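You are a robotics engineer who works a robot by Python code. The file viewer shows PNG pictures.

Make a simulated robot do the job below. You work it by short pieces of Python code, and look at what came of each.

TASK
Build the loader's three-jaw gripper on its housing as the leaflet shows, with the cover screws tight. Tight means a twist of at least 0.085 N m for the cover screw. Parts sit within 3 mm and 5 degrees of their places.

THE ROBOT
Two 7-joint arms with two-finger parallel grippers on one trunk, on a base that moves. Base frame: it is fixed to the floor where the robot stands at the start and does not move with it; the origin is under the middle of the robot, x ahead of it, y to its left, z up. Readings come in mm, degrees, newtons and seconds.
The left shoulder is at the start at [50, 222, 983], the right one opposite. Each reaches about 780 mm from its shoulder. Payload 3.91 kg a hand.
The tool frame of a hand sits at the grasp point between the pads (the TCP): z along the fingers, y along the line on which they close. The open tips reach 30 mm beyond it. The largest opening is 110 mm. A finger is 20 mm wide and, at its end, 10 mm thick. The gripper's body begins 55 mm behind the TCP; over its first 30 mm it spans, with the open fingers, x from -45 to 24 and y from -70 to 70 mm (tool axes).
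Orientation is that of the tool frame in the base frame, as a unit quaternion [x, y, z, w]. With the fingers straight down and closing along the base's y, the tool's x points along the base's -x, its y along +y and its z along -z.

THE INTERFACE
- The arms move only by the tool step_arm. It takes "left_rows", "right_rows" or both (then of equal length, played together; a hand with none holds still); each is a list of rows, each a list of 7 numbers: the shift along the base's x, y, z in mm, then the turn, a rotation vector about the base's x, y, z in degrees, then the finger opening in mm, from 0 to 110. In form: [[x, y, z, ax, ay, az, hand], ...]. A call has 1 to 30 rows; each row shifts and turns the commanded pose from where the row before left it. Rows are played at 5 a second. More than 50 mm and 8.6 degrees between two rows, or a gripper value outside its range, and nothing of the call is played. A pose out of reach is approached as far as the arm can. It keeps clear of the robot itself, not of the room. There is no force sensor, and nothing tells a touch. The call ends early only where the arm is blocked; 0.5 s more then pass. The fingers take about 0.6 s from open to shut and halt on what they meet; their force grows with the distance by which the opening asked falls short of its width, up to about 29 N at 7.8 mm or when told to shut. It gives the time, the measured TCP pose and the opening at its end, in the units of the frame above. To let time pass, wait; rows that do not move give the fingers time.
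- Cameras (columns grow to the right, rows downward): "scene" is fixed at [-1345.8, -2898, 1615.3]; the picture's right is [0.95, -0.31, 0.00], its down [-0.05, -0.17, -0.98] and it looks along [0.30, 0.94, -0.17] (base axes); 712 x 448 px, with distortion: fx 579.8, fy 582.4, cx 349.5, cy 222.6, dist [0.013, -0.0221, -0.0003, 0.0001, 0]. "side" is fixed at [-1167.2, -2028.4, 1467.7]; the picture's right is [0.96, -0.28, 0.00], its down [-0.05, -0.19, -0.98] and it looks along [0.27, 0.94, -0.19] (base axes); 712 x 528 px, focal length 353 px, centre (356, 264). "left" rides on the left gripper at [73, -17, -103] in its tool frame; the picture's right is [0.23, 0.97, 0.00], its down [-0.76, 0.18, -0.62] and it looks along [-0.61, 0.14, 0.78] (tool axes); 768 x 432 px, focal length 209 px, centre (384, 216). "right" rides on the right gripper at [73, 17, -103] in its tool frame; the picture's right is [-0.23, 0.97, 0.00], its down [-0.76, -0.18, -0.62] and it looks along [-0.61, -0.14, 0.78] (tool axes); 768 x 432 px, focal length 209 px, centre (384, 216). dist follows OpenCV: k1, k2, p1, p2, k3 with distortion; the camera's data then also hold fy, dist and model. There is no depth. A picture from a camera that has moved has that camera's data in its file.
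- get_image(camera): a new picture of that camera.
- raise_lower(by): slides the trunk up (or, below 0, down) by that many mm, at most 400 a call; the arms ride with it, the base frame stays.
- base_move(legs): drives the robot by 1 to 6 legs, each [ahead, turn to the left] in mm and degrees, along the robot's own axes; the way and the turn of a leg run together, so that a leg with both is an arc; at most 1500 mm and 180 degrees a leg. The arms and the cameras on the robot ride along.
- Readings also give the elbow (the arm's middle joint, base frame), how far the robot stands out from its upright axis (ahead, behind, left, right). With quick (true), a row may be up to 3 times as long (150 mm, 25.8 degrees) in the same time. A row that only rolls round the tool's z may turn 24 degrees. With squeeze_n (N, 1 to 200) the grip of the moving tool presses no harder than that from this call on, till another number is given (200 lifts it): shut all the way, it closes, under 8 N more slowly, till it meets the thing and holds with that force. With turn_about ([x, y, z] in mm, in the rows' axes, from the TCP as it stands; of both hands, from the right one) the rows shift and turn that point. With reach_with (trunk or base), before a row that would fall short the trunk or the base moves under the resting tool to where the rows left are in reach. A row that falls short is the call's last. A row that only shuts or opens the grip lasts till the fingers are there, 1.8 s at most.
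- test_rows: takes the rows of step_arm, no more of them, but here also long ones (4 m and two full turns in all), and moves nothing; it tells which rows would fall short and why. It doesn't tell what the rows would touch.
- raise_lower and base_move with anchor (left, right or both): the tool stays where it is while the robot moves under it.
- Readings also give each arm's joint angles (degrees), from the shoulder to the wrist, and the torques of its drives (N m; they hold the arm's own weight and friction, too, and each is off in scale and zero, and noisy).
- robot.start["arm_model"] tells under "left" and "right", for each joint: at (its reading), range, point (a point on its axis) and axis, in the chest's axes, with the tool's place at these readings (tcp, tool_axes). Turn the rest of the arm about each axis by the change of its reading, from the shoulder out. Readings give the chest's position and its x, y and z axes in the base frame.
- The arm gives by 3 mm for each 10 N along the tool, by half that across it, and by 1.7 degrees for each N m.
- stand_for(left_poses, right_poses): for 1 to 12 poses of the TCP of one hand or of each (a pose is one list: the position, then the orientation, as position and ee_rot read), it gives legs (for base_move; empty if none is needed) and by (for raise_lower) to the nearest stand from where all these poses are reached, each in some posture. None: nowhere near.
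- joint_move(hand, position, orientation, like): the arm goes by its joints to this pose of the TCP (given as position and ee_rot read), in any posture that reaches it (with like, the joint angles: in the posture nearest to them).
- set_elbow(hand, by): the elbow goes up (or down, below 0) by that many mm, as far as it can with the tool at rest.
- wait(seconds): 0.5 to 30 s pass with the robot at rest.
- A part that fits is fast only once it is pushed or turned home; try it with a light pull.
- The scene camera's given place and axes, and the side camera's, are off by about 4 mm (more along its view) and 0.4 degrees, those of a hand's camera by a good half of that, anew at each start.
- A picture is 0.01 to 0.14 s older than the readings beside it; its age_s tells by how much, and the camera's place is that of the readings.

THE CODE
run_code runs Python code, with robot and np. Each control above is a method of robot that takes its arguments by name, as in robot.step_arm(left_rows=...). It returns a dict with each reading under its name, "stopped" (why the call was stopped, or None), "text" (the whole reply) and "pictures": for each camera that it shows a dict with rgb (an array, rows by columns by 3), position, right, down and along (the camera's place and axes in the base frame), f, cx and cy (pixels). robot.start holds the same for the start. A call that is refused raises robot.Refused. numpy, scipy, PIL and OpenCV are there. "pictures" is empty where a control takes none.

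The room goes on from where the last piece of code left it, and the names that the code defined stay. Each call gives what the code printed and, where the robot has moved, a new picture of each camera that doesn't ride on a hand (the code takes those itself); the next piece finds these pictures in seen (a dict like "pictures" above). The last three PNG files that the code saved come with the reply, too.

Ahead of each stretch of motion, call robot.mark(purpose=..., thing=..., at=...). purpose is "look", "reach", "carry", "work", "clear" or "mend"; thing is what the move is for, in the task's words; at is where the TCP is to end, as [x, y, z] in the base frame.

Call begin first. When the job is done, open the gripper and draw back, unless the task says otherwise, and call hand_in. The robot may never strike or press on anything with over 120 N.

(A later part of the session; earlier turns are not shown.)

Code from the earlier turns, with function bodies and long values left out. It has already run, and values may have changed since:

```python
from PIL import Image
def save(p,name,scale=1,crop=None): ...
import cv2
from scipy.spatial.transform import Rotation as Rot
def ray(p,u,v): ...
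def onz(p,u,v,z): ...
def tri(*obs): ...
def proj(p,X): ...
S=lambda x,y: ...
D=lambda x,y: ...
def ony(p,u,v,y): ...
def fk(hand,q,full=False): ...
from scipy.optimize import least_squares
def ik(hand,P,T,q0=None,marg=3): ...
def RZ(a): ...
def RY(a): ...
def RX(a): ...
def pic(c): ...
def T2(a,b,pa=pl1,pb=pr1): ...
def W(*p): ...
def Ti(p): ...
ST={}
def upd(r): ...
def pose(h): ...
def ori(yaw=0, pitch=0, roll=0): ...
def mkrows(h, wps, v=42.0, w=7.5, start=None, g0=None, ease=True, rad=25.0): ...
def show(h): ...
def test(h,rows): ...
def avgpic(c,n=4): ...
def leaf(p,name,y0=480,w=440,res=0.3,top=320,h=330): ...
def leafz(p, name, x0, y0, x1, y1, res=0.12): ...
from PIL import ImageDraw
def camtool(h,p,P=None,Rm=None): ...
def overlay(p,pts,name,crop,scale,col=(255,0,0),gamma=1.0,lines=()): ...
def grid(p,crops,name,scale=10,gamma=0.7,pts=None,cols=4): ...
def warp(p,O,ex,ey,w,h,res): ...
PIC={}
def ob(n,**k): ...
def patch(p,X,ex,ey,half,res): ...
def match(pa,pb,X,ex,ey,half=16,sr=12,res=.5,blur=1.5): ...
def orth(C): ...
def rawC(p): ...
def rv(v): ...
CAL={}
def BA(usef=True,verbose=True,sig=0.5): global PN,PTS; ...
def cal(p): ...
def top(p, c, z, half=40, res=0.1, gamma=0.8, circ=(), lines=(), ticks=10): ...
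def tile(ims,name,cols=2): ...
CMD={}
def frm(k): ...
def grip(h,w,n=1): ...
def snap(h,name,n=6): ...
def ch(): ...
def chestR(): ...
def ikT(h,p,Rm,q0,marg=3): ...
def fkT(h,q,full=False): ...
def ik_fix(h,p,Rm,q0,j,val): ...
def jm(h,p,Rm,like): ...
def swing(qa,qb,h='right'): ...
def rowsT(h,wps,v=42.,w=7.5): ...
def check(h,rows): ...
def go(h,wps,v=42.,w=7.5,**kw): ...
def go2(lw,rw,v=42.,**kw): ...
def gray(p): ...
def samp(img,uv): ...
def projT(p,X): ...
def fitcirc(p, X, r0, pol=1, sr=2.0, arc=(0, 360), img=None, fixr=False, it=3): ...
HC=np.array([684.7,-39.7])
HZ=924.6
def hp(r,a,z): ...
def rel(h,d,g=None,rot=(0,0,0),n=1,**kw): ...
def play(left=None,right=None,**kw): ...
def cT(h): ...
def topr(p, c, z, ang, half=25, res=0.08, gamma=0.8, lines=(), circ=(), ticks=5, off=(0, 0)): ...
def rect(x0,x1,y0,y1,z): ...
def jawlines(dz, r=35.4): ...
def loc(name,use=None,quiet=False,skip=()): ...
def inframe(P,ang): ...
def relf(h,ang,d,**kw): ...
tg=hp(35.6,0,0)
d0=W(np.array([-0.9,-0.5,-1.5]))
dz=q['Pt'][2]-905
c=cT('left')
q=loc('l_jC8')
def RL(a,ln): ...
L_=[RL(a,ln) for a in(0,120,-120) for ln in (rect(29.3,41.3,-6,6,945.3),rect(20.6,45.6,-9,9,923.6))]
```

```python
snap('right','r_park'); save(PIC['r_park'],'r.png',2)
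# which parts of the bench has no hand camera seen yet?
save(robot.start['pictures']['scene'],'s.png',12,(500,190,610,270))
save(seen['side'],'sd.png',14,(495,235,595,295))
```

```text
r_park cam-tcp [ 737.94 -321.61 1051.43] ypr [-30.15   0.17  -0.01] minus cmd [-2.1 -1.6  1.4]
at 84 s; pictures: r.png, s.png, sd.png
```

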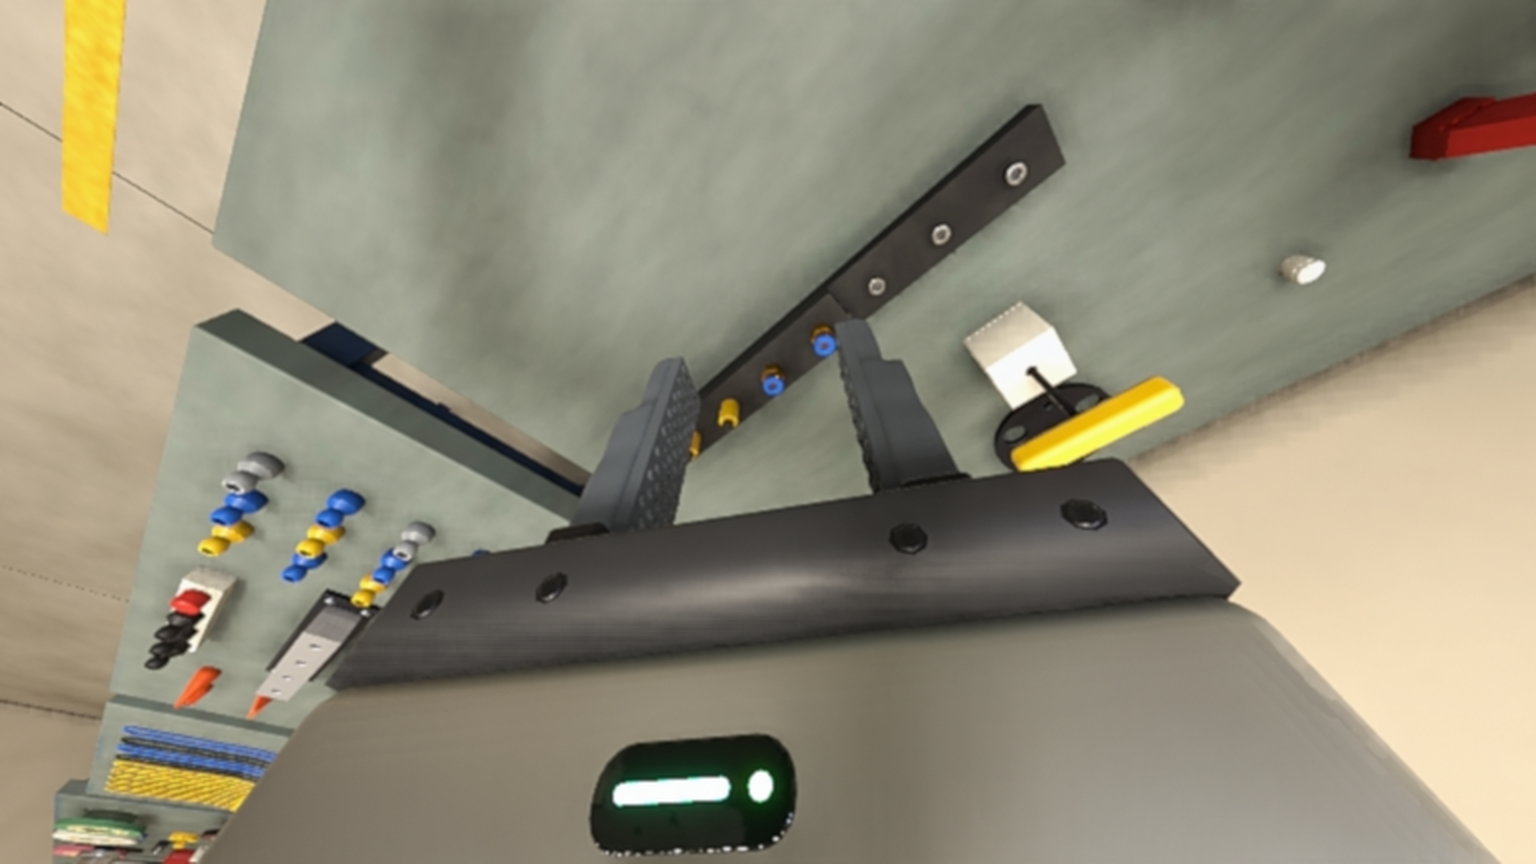

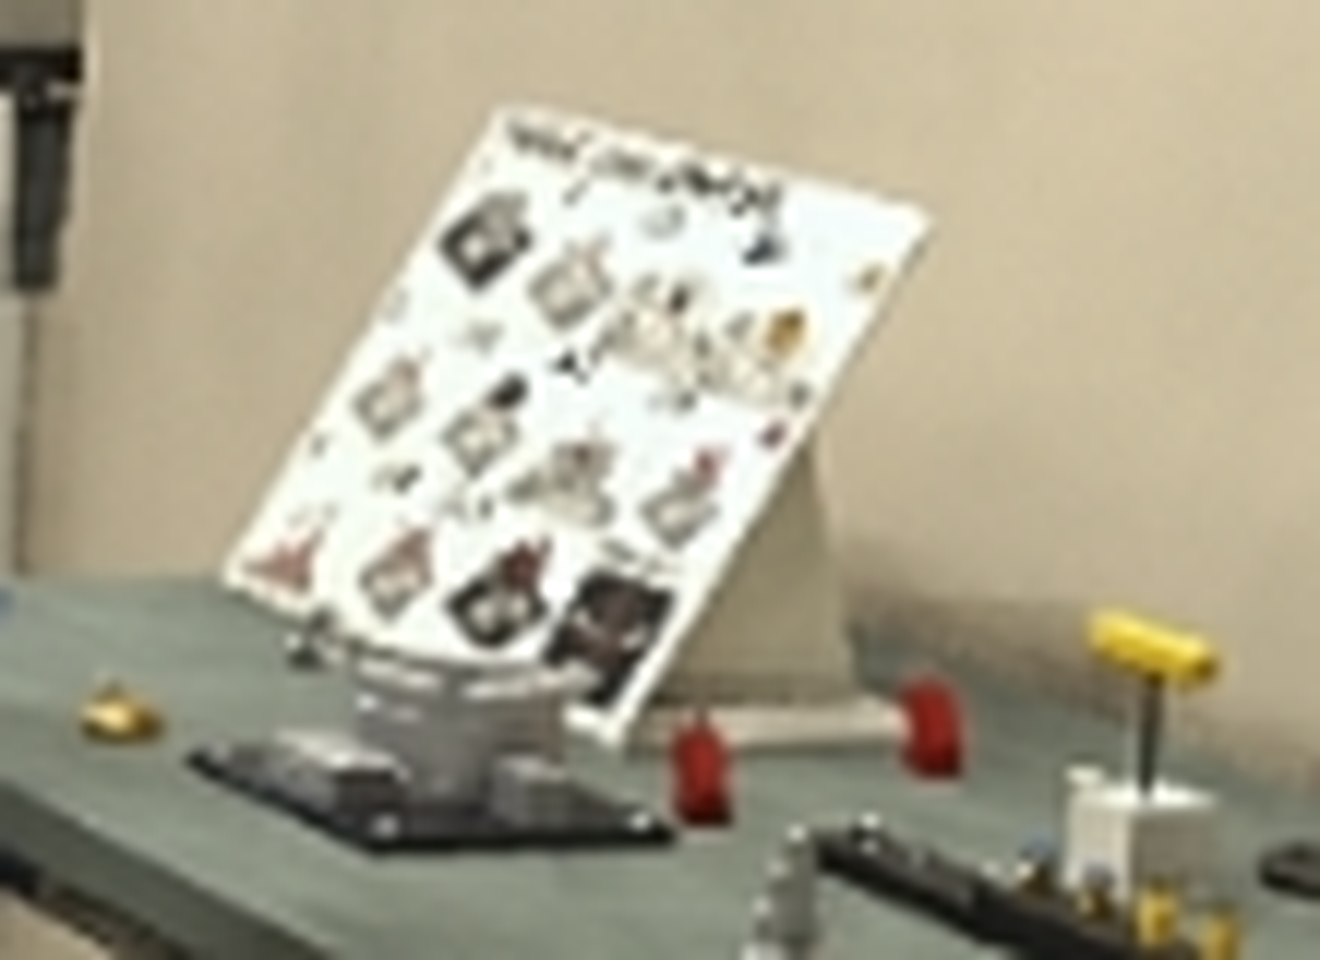

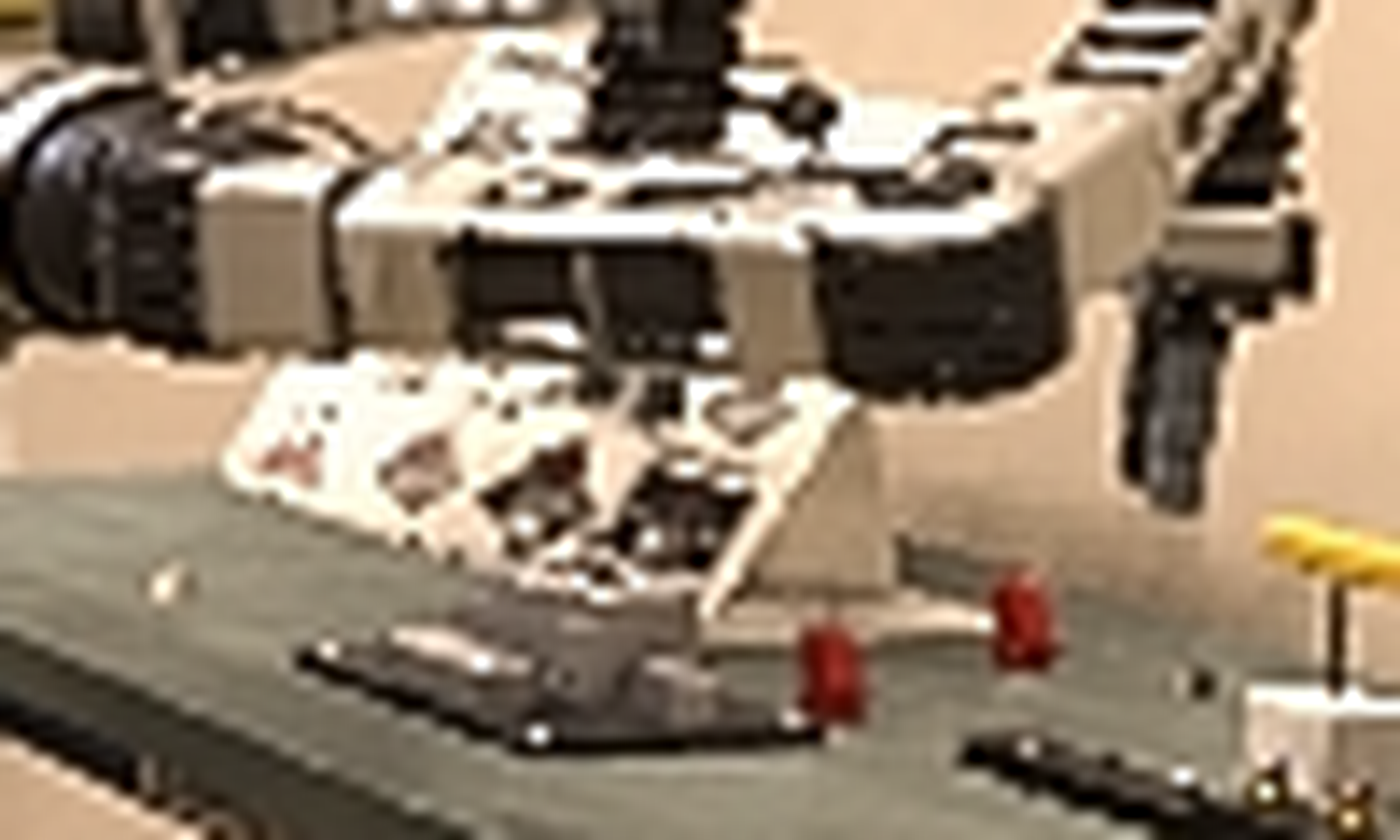

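```python
def projd(p,X):
    X=np.atleast_2d(X)-np.array(p['position']); z=X@np.array(p['along'])
    return np.stack([p['cx']+p['f']*(X@np.array(p['right']))/z,p['cy']+p.get('fy',p['f'])*(X@np.array(p['down']))/z],-1)
for nm,crop,k in(('scene',(420,170,580,430),5),('side',(430,210,570,430),6)):
    p=seen[nm]; im=Image.fromarray(p['rgb'].astype(np.uint8)).crop(crop); im=im.resize((im.width*k,im.height*k),Image.BICUBIC); d=ImageDraw.Draw(im)
    for x,col in((313,(0,255,0)),(383,(255,0,0)),(495,(0,0,255))):
        for y in(21-170,):
            uv=(projd(p,np.array([W(x,y,0),W(x,y,1200)]))-crop[:2])*k; d.line([tuple(a) for a in uv],fill=col)
        for z in(780,858):
            uv=(projd(p,np.array([W(x,-150,z),W(x,190,z)]))-crop[:2])*k; d.line([tuple(a) for a in uv],fill=col)
    im.save(nm+'_z.png')
print(robot.stand_for(right_poses=[[*map(float,W(1031,-246,z)),*map(float,Rot.from_matrix(ori(-30)).as_quat())] for z in(890,990)]+[[*map(float,W(685,-40,960)),*map(float,Rot.from_matrix(ori(-20)).as_quat())]])['text'])
```

```text
legs: [[0.0, -90.0], [300.0, 0.0], [0.0, 180.0]]
by: 0.0
at 84 s; pictures: scene, side, scene_z.png, side_z.png
```

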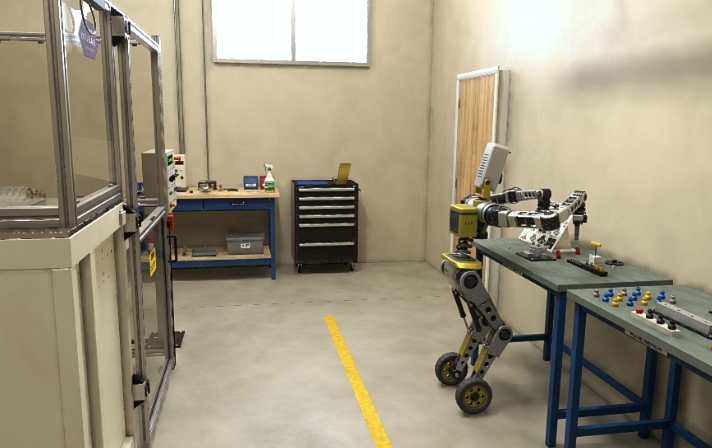

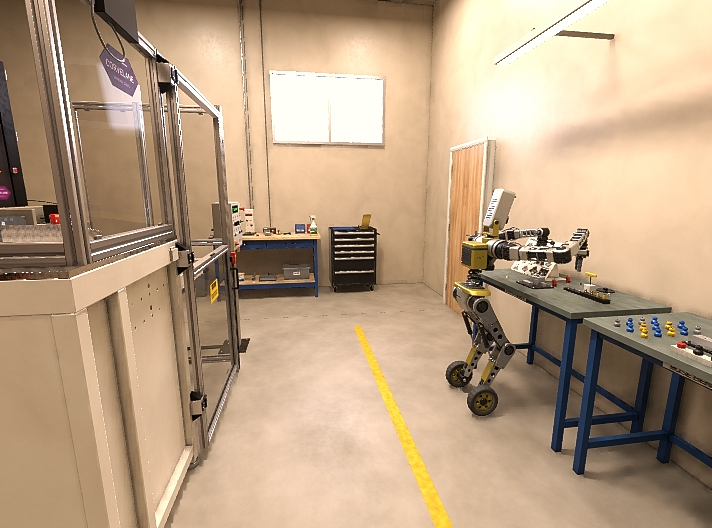

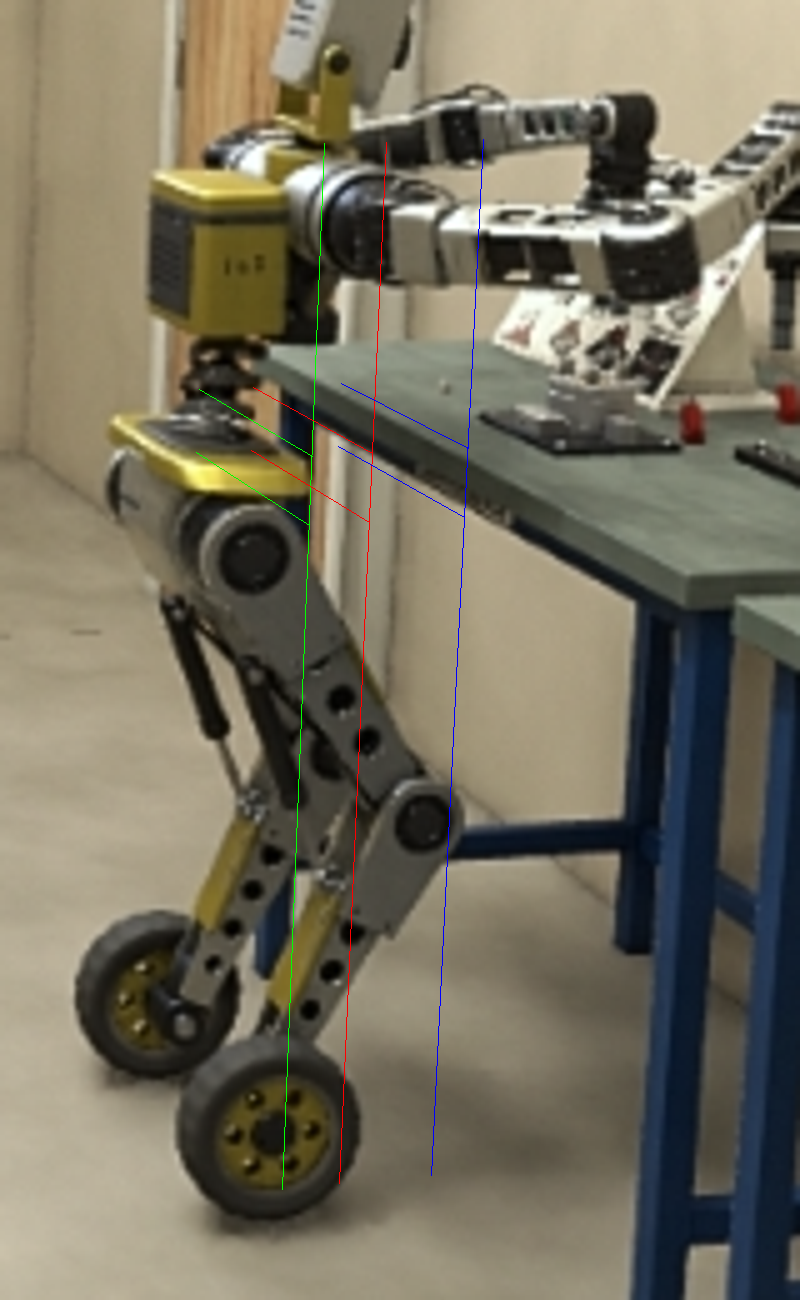

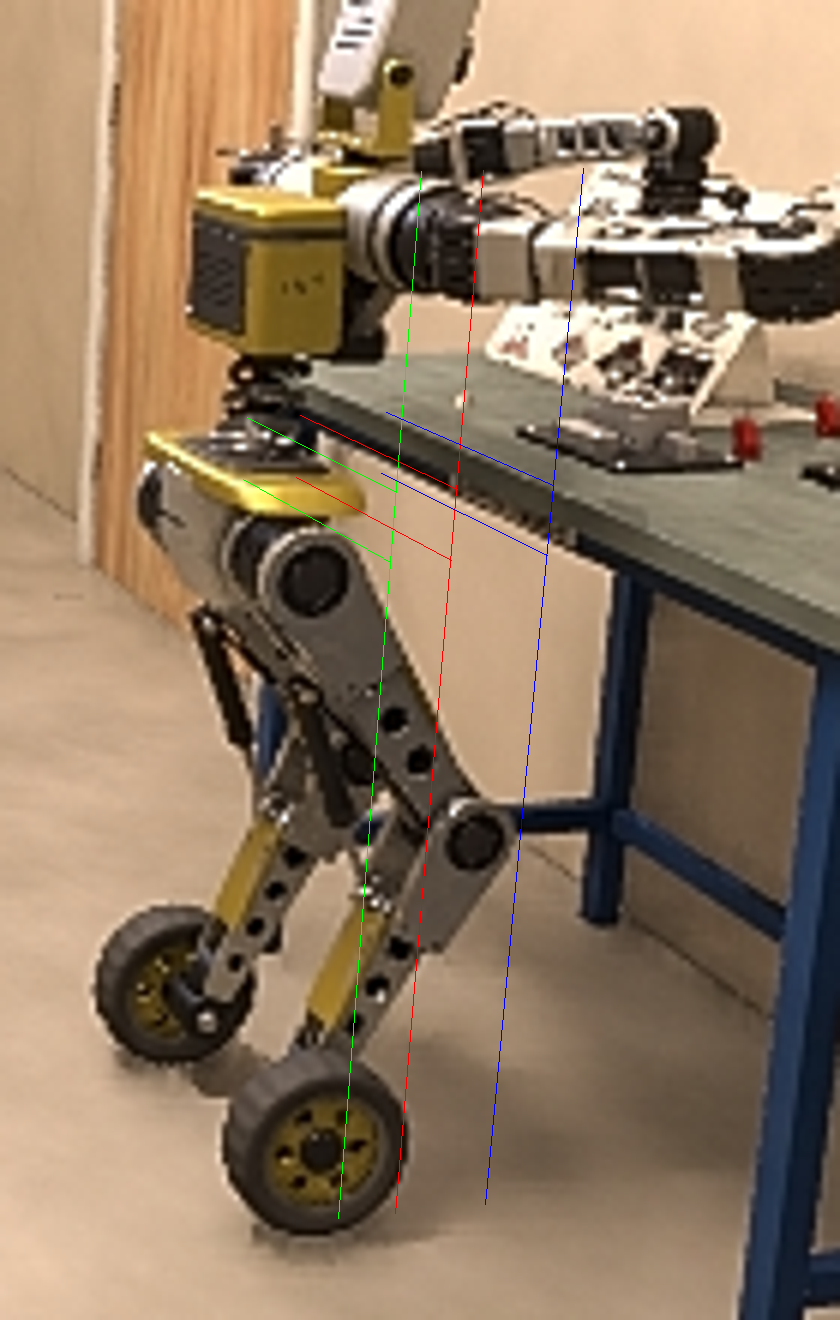

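```python
robot.mark(purpose='clear',thing='the jaws',at=list(W(630,230,1060)))
go('left',[((630,230,1060),ori(110),45)])
def base(legs):
    b0=np.array(ST['robot x, y, heading']); r=upd(robot.base_move(legs=legs)); print(r['stopped'],ST['robot x, y, heading'],Ti([*ST['robot x, y, heading'][:2],0]),'chest',Ti(ST['chest position']))
    for h in('left','right'):
        show(h); CMD[h]=list(pose(h))
    return r
robot.mark(purpose='reach',thing='the cover',at=list(W(852,-322,1051)))
base([[112,0]])
snap('right','r_park2'); snap('left','l_park2')
for h,k in(('right','r_park2'),('left','l_park2')):
    CMD[h]=[(pose(h)[0]+cal(k)['Pt'])/2,cal(k)['Rt']]
save(PIC['r_park2'],'r.png',2); save(PIC['l_park2'],'l.png',2)
```

```text
left T [ 630.2  231.3 1059.3] yaw,pitch,roll [109.8  -0.4  -0.3] w 45.1 q [103.  59. -76. 128. -69. 105.   2.] t 86.1
   meas-cmd [ 0.2  1.3 -0.7] rot [-0.2 -0.4 -0.2]
stopped in leg 1: the robot was blocked (the scanner: something stands in the base's way); the commanded pose is now the measured one [388.3, -28.8, -7.6] [388.74  22.13   0.  ] chest [ 388.95   19.74 1123.2 ]
left T [ 705.  230. 1060.] yaw,pitch,roll [110.1  -0.1  -0.1] w 45.1 q [103.  59. -76. 128. -69. 105.   3.] t 90.4
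right T [ 813.2 -322.3 1051.5] yaw,pitch,roll [-29.9   0.3  -0. ] w 50.0 q [  96.   65.  -76.   99.  -84.  109. -114.] t 90.4
r_park2 cam-tcp [ 810.99 -321.78 1052.63] ypr [-30.12   0.33   0.02] minus cmd [-2.2  0.5  1.1]
l_park2 cam-tcp [ 704.13  231.19 1060.53] ypr [110.13  -0.21  -0.08] minus cmd [-0.9  1.2  0.5]
at 90 s; pictures: scene, side, r.png, l.png
```

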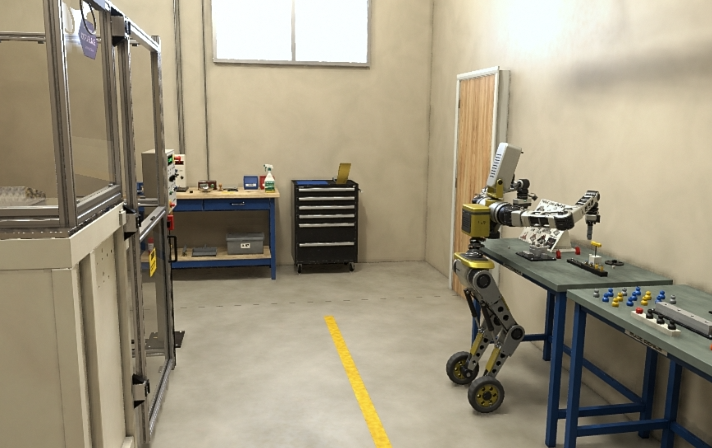

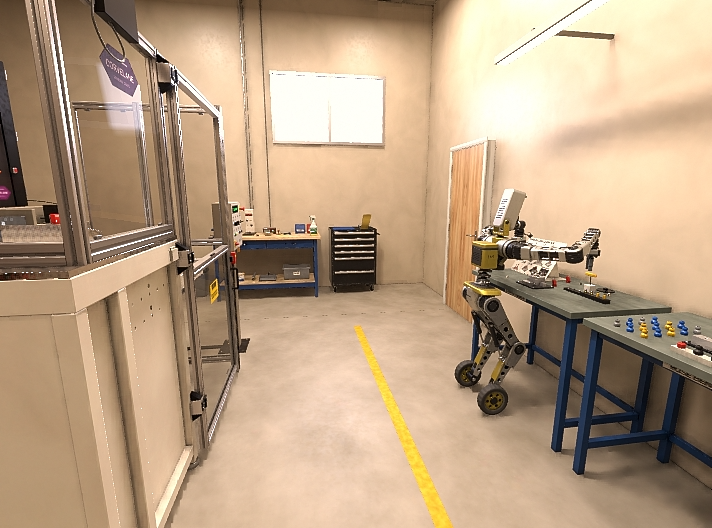

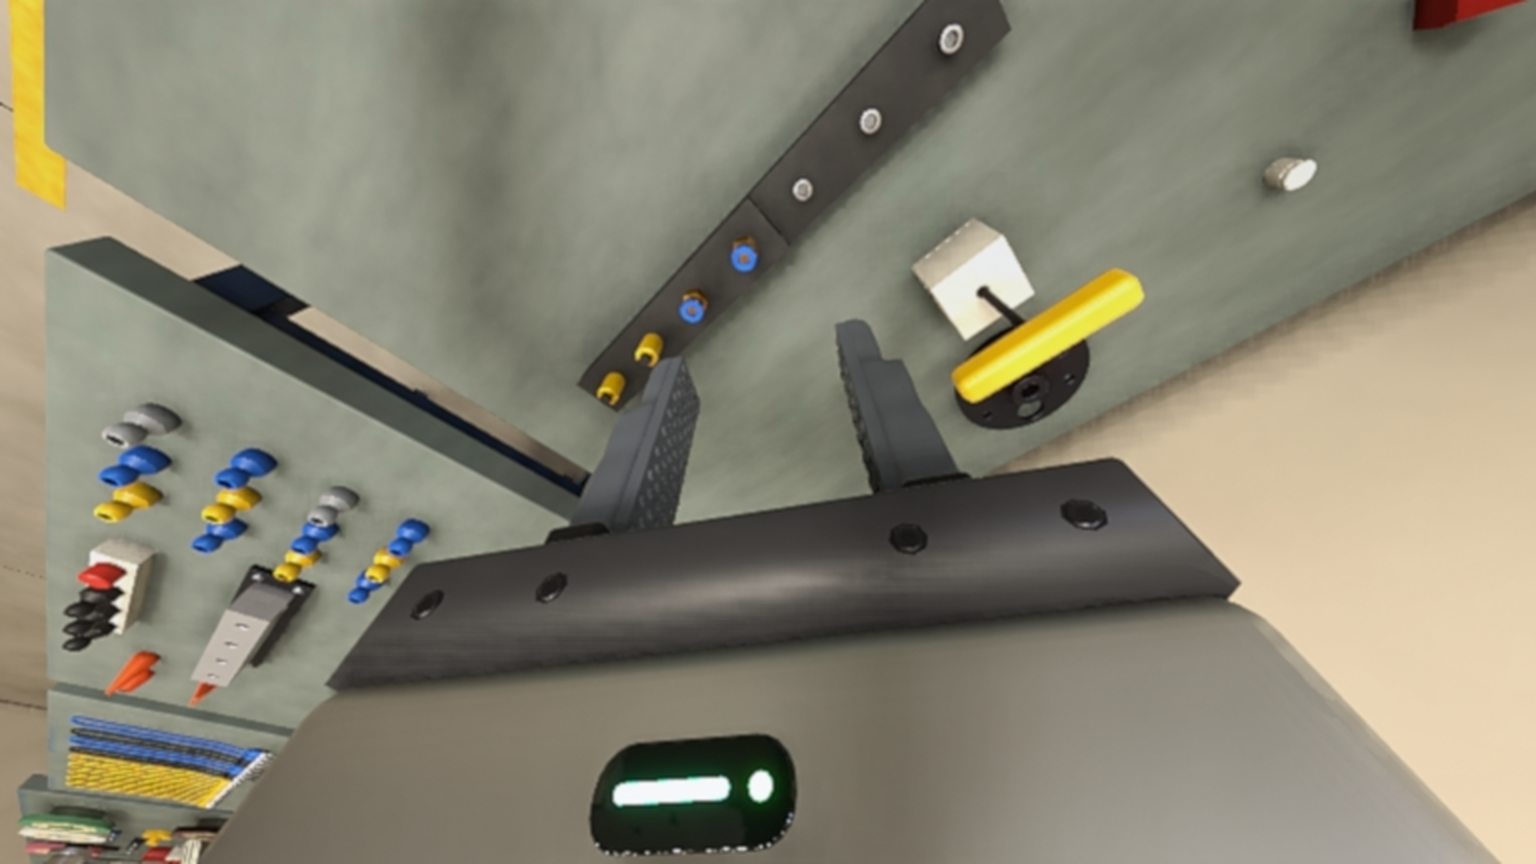

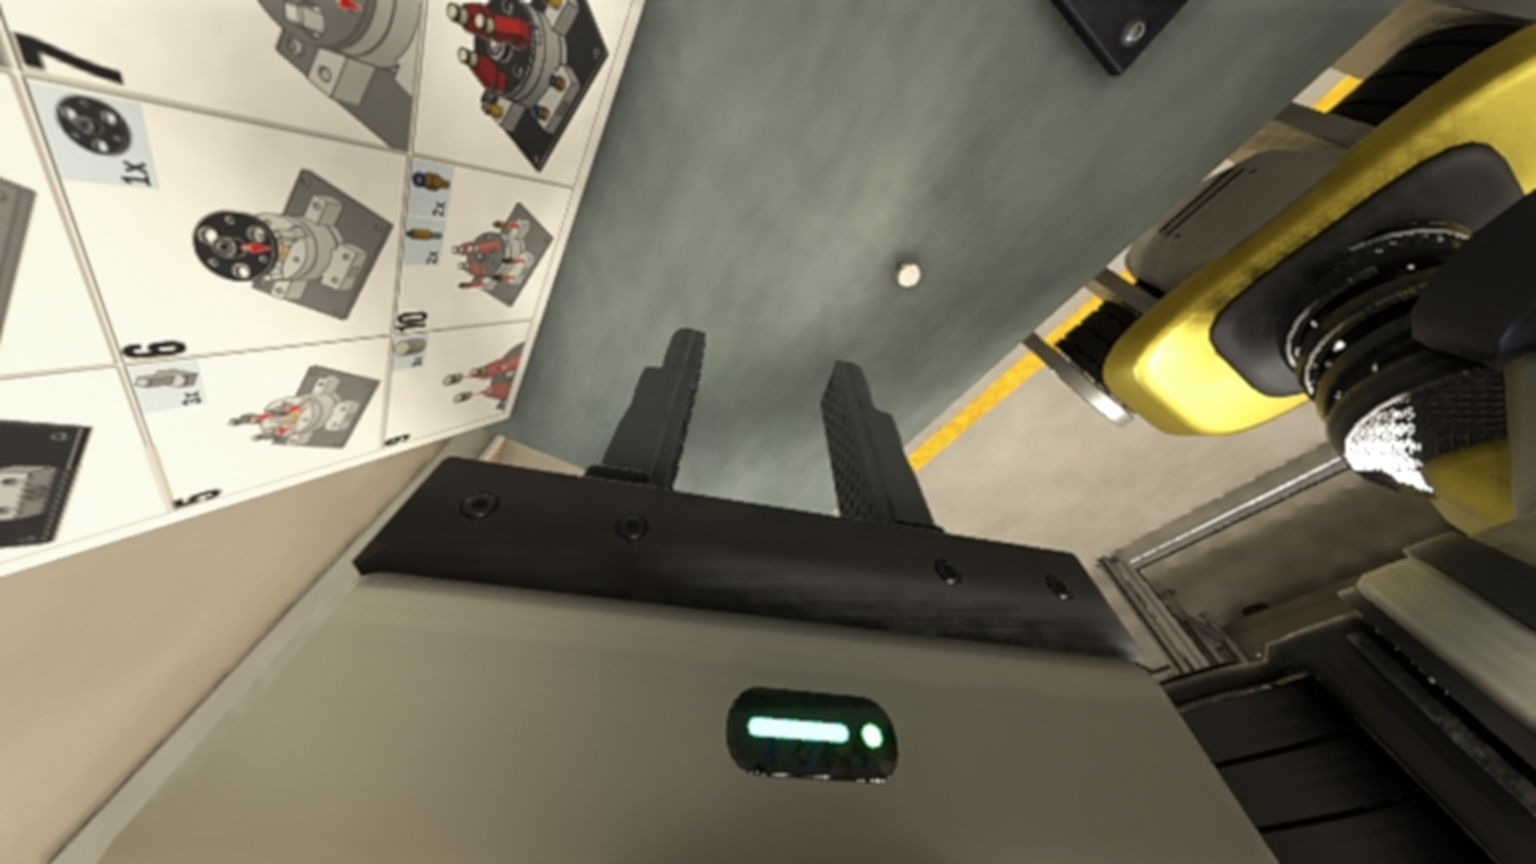

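```python
from matplotlib.path import Path
```

```text
Traceback (most recent call last):
  File "code63", line 2, in <module>
    from matplotlib.path import Path
ModuleNotFoundError: No module named 'matplotlib'
at 90 s; pictures: none, as the robot has not moved
```

```python
def vcam(h,p,Rm):
    c=CAL[h];C=Rm@c['C']; return dict(position=W(p)+Rm@c['t'],right=C[:,0],down=C[:,1],along=C[:,2],f=c['f'],cx=384,cy=216)
MASK={'right':np.array([(100,432),(165,343),(208,283),(290,265),(335,178),(428,158),(480,235),(558,229),(620,291),(750,432)],np.float32),
      'left':np.array([(50,432),(178,285),(225,229),(295,235),(340,162),(432,180),(470,265),(535,277),(572,330),(640,432)],np.float32)}
def vis(h,p,Rm,X):
    c=vcam(h,p,Rm)
    if (W(X)-c['position'])@c['along']<=0: return False
    u,v=projT(c,X); return bool(5<u<763 and 5<v<427 and cv2.pointPolygonTest(MASK[h],(float(u),float(v)),False)<0)
qn=np.array(ST['right_joint angles'])
for yaw,pit in((-45,15),(-185,-12),(-195,-12),(-205,-13),(-215,-15)):
    Rm=ori(yaw,pit)
    for z in(895,1000):
        q_,e=ikT('right',(1031,-246,z),Rm,[95,20,-90,35,-90,85,-165-yaw],1)
        print(yaw,pit,z,q_.round(0),round(e,1),'cam',Ti(vcam('right',(1031,-246,z),Rm)['position']).round(0),[[y for y in range(50,520,50) if vis('right',(1031,-246,z),Rm,(x,y,885))][-1:] for x in(1000,1050,1100)])
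p=cal('r_park2'); print([Ti(onz(p,u/2,v/2,857.6)).round(0) for u,v in((1536,195),(1250,345),(1000,468))])
p=cal('l_b1'); print([Ti(onz(p,u/2,v/2,857.6)).round(0) for u,v in((0,655),(245,678))])
```

```text
-45 15 895 [  88.   22.  -97.   43.  -99.   77. -112.] 0.0 cam [ 978. -169.  970.] [[], [], []]
-45 15 1000 [  98.   21.  -95.   42.  -97.   88. -115.] 0.0 cam [ 978. -169. 1075.] [[], [], []]
-185 -12 895 [ 87.  26. -93.  45. -94.  74.  25.] 0.0 cam [1077. -268. 1004.] [[150], [50], []]
-185 -12 1000 [ 97.  26. -91.  44. -92.  85.  23.] 0.0 cam [1077. -268. 1109.] [[450], [350], [250]]
-195 -12 895 [ 87.  25. -94.  45. -95.  75.  36.] 0.0 cam [1073. -275. 1004.] [[350], [200], [100]]
-195 -12 1000 [ 97.  25. -92.  43. -93.  85.  34.] 0.0 cam [1073. -275. 1109.] [[500], [500], [500]]
-205 -13 895 [ 87.  25. -95.  45. -97.  75.  47.] 0.0 cam [1065. -281. 1005.] [[300], [400], [350]]
-205 -13 1000 [ 97.  24. -93.  44. -94.  86.  45.] 0.0 cam [1065. -281. 1110.] [[500], [500], [500]]
-215 -15 895 [ 88.  24. -96.  46. -99.  75.  59.] 0.0 cam [1055. -284. 1006.] [[], [], [250]]
-215 -15 1000 [ 98.  24. -94.  45. -96.  86.  56.] 0.0 cam [1055. -284. 1111.] [[], [], []]
[array([1119.,   42.,  858.]), array([1123., -102.,  858.]), array([1118., -299.,  858.])]
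[array([1162., -313.,  858.]), array([1121., -137.,  858.])]
at 90 s; pictures: none, as the robot has not moved
```

```python
robot.mark(purpose='reach',thing='the cover',at=list(W(1026,-246,1000)))
go('right',[((900,-300,1050),ori(-110,0),None),((990,-258,1035),ori(-180,-8),None),((1026,-247,1000),ori(-198,-10),48)],w=8.2)
snap('right','r_c1'); save(PIC['r_c1'],'r.png',2)
tile([top('r_c1',(1031,-246),863,60,.12)],'a.png')
```

```text
right T [1025.9 -249.2  999.9] yaw,pitch,roll [162.   -9.9   0.1] w 48.2 q [  93.   24.  -81.   42. -101.   91.   35.] t 95.3
   meas-cmd [-0.1 -2.2 -0.1] rot [-0.1  0.1 -0. ]
r_c1 cam-tcp [1025.86 -247.23  999.67] ypr [162.    -9.88   0.04] minus cmd [-0.1 -0.2 -0.3]
at 95 s; pictures: scene, side, r.png, a.png
```

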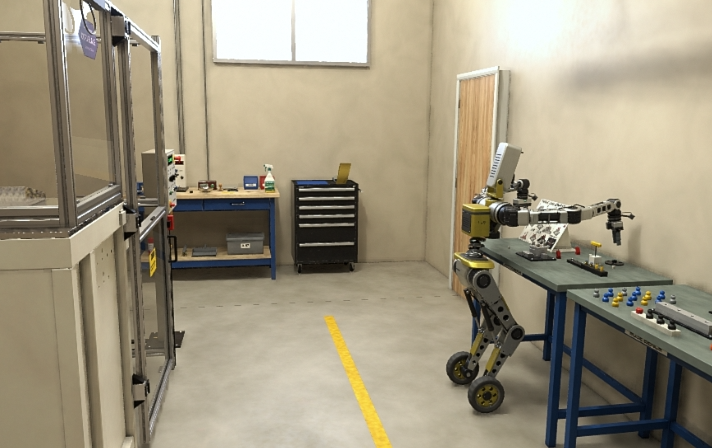

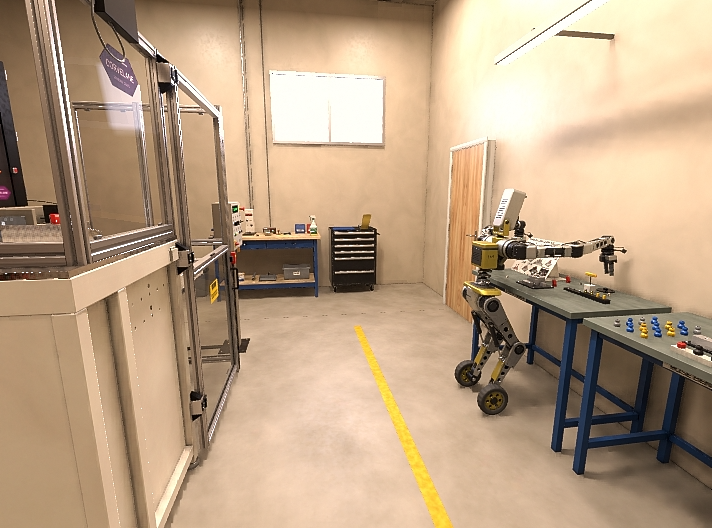

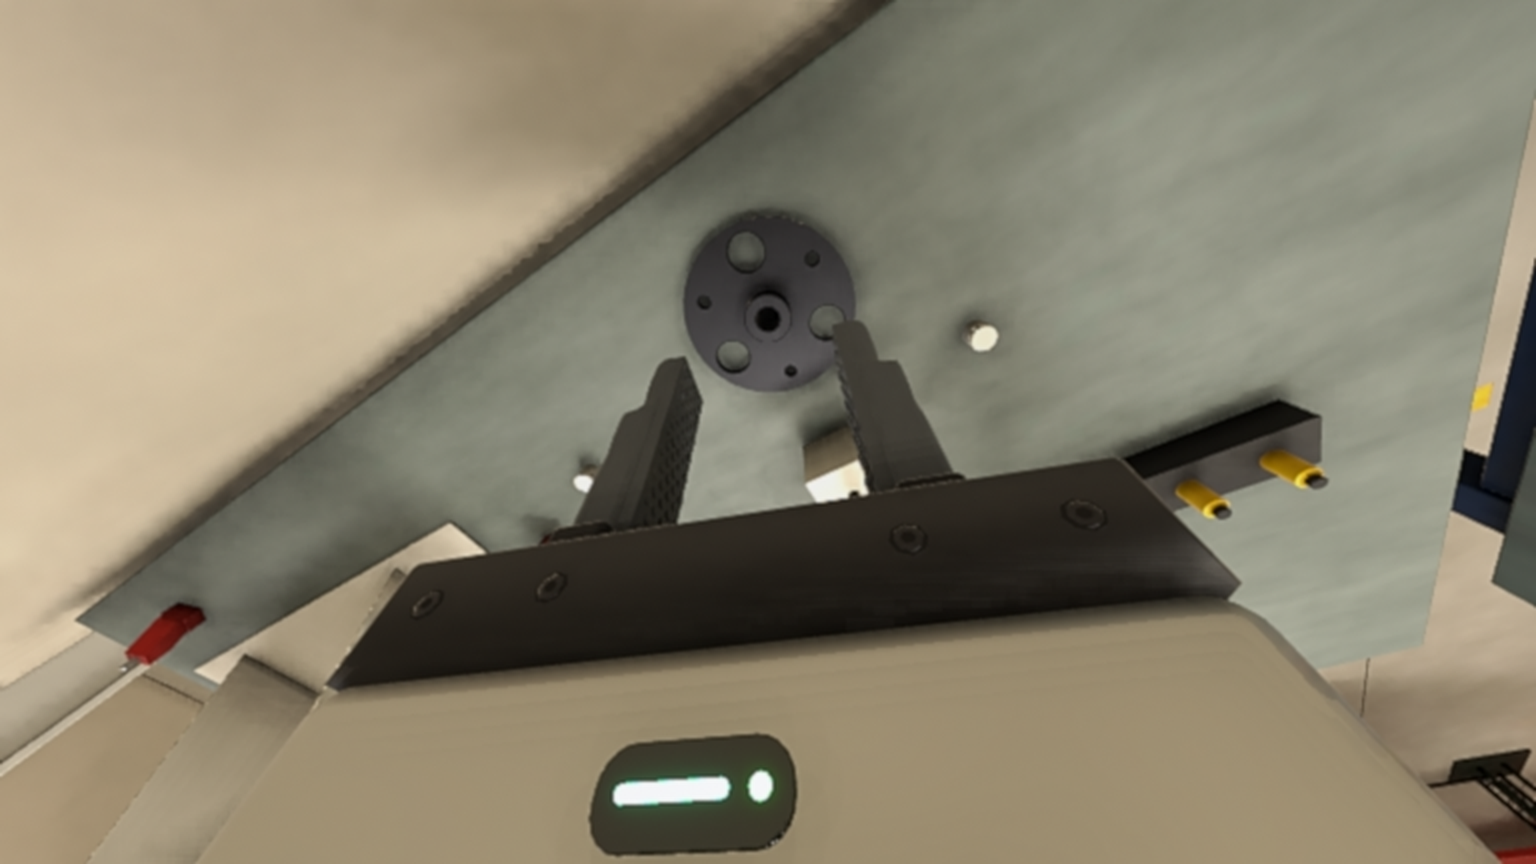

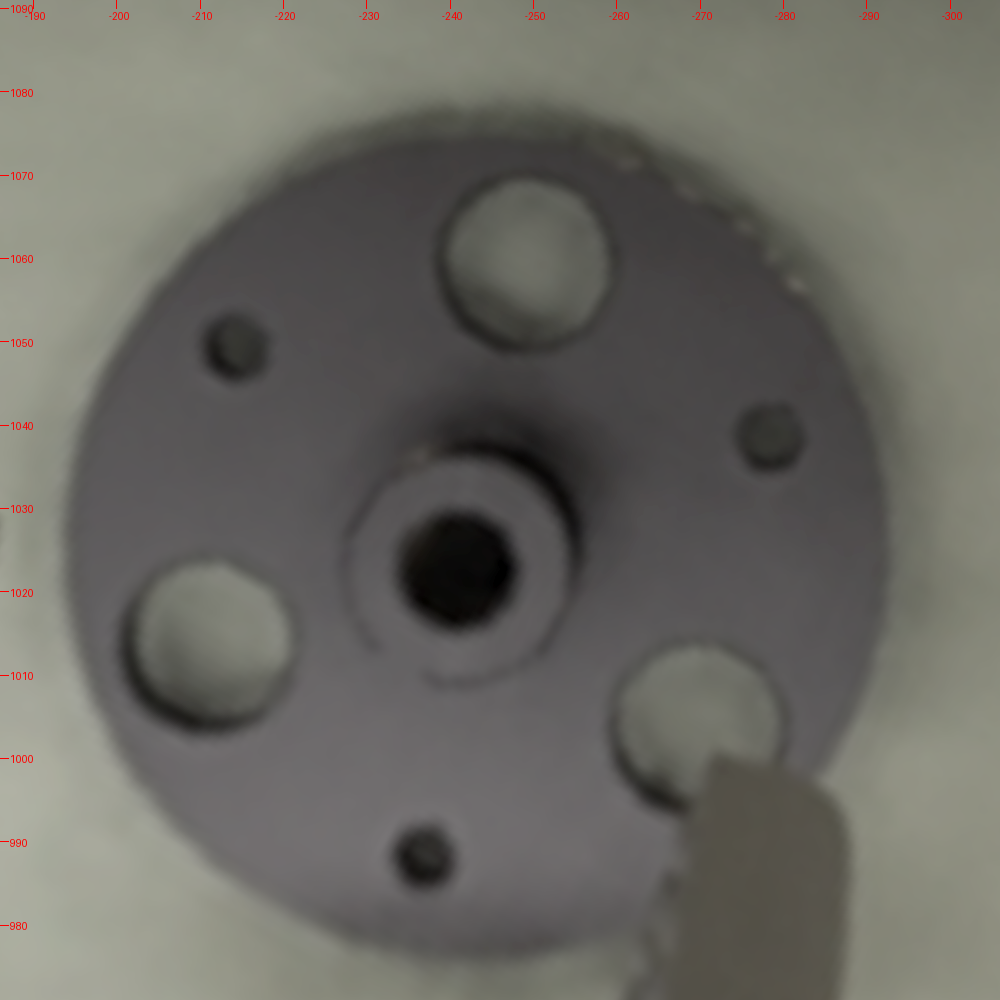

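```python
q=cal('r_c1')
print('red3 base',Ti(onz(q,190/2,614/2,857.6)),'stand corners',[Ti(onz(q,u/2,v/2,862)).round(0) for u,v in((449,523),(195,670))],'corner',Ti(onz(q,77/2,620/2,857.6)))
H=[fitcirc(q,(x,y,863),4,pol=1) for x,y in((1049.4,-214.3),(1038.5,-278.3),(988.2,-236.8))]; print(H)
tile([top(k,(1025,-243),z,55,.22,circ=[(*h[0][:2],z,4) for h in H]) for z in(865,880) for k in('r_piston2','la','r_park2')],'a.png',3)
save(q,'r.png',8,(20,250,250,370))
```

```text
red3 base [1060.19  396.66  857.6 ] stand corners [array([1012.,   61.,  862.]), array([1011.,  485.,  862.])] corner [1113.57  516.75  857.6 ]
[(array([1049.27, -214.37,  863.  ]), np.float64(3.992464848425126), 1.0, 18.78019030349293), (array([1038.52, -278.44,  863.  ]), np.float64(4.191449439161127), 1.0, 14.848054557288833), (array([ 988.19, -236.97,  863.  ]), np.float64(3.629820916357774), 1.0, 30.8190813157795)]
at 95 s; pictures: a.png, r.png
```

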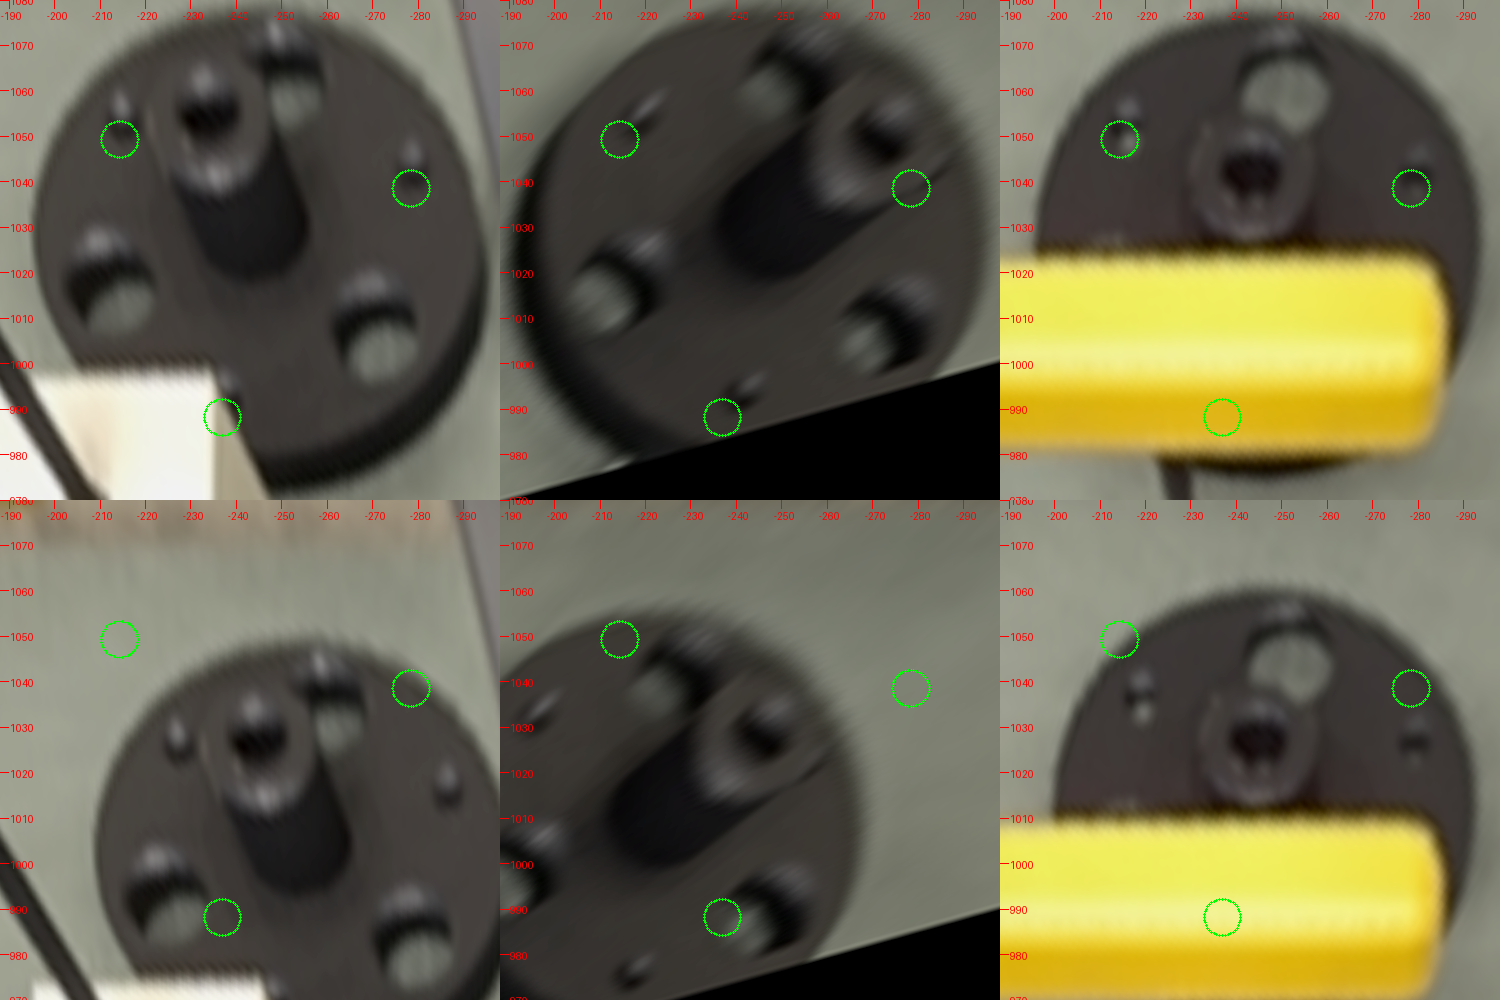

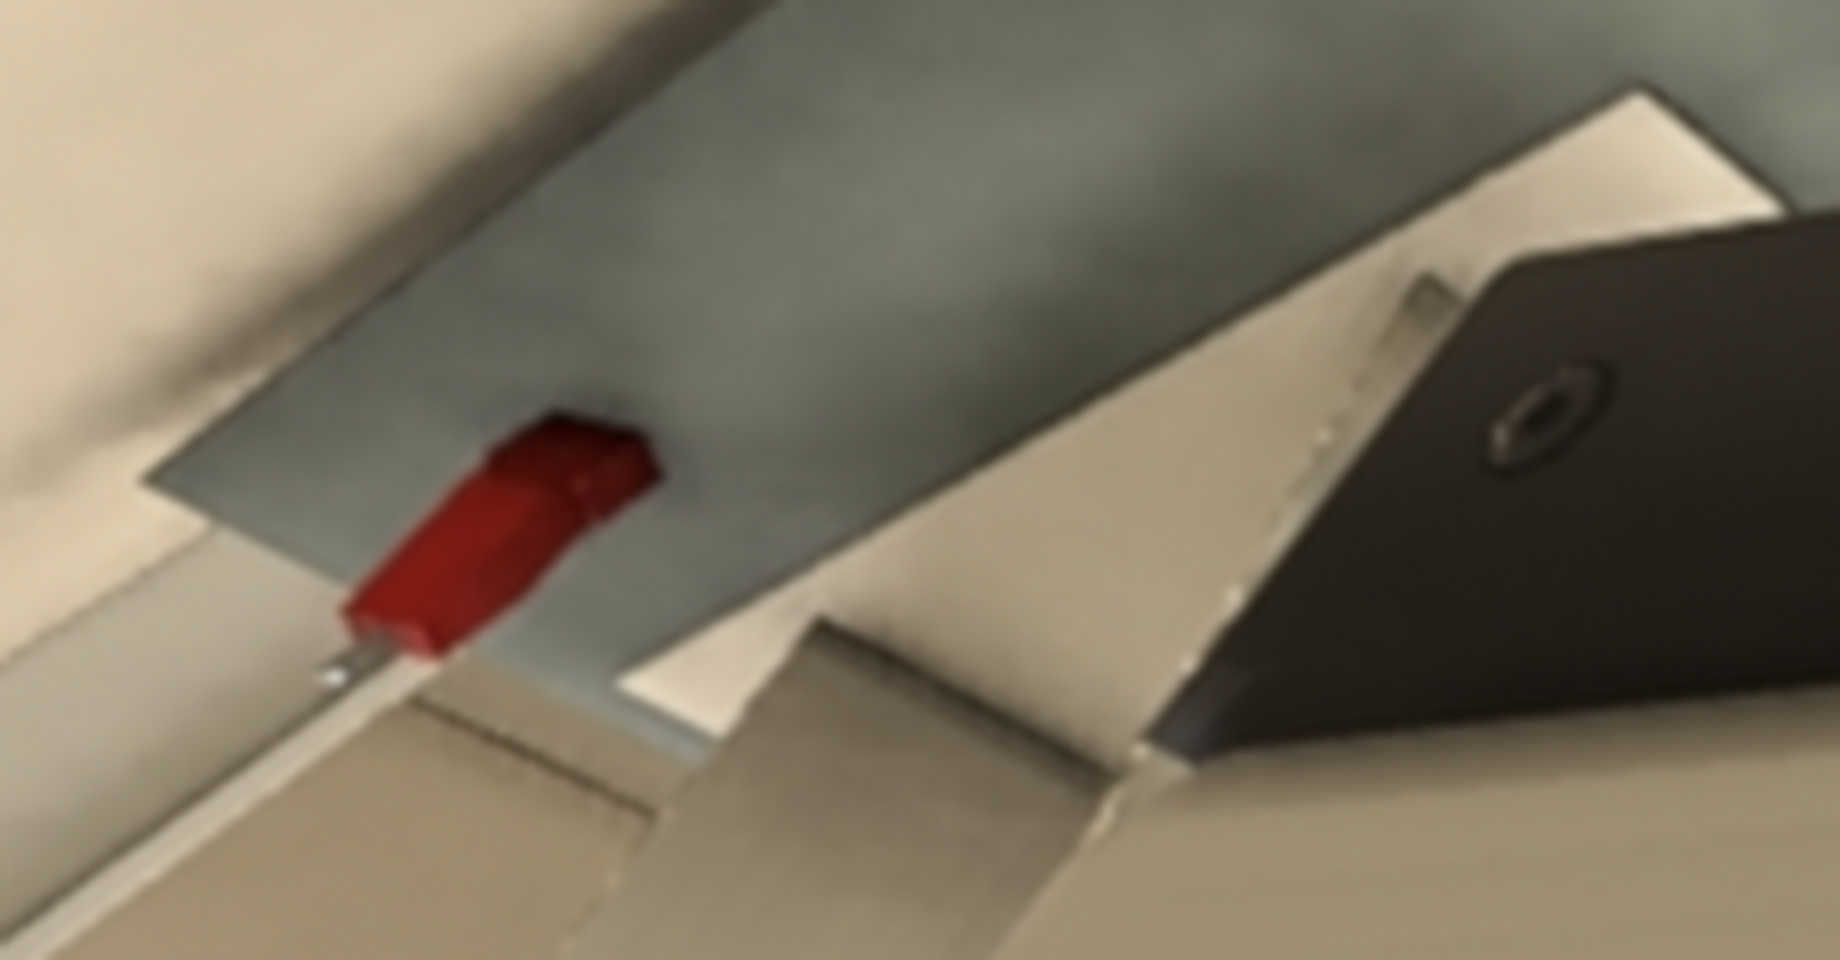

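```python
robot.mark(purpose='reach',thing='the cover',at=list(W(1021.9,-242.5,899.6)))
go('right',[((1022,-242.4,935),None,44),((1022,-242.3,900),ori(-198,-10),40)],v=30)
snap('right','r_c2'); q=cal('r_c2')
def covfit(q,c,z,yaw):
    H=[]
    for a in(60,-60,180):
        X=np.array([c[0]+37*np.cos(np.radians(a+yaw)),c[1]+37*np.sin(np.radians(a+yaw)),z])
        f=fitcirc(q,X,3.9,pol=1,sr=2.5)
        if f and f[2]>.6 and f[3]>6: H.append((a,f[0],f[1],f[2]))
    print([(h[0],h[1][:2].round(2),round(h[2],2),round(h[3],2)) for h in H])
    if len(H)<2: return None
    s=least_squares(lambda x:np.ravel([x[:2]+x[3]*np.array([np.cos(np.radians(a+x[2])),np.sin(np.radians(a+x[2]))])-X[:2] for a,X,_,_ in H]),[c[0],c[1],yaw,37]); print('cover',s.x); return s.x
cf=covfit(q,(1025.9,-243.8),866,-9.7)
tile([top(q,(1026,-244),866,55,.12,circ=[(cf[0],cf[1],881,12.5)])],'a.png')
```

```text
right T [1023.6 -241.   899.2] yaw,pitch,roll [162.1  -9.9   0.1] w 40.3 q [  84.   26.  -83.   46. -103.   81.   39.] t 97.0
   meas-cmd [ 1.6  1.3 -0.8] rot [-0.1  0.1  0.1]
r_c2 cam-tcp [1021.67 -240.67  898.99] ypr [162.01  -9.76   0.01] minus cmd [-0.3  1.6 -1. ]
[(60, array([1049.33, -215.14]), np.float64(3.88), 1.0), (-60, array([1038.59, -278.24]), np.float64(4.02), 0.98), (180, array([ 989.11, -237.32]), np.float64(3.58), 1.0)]
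cover [1025.68 -243.57   -9.68   37.03]
at 97 s; pictures: scene, side, a.png
```

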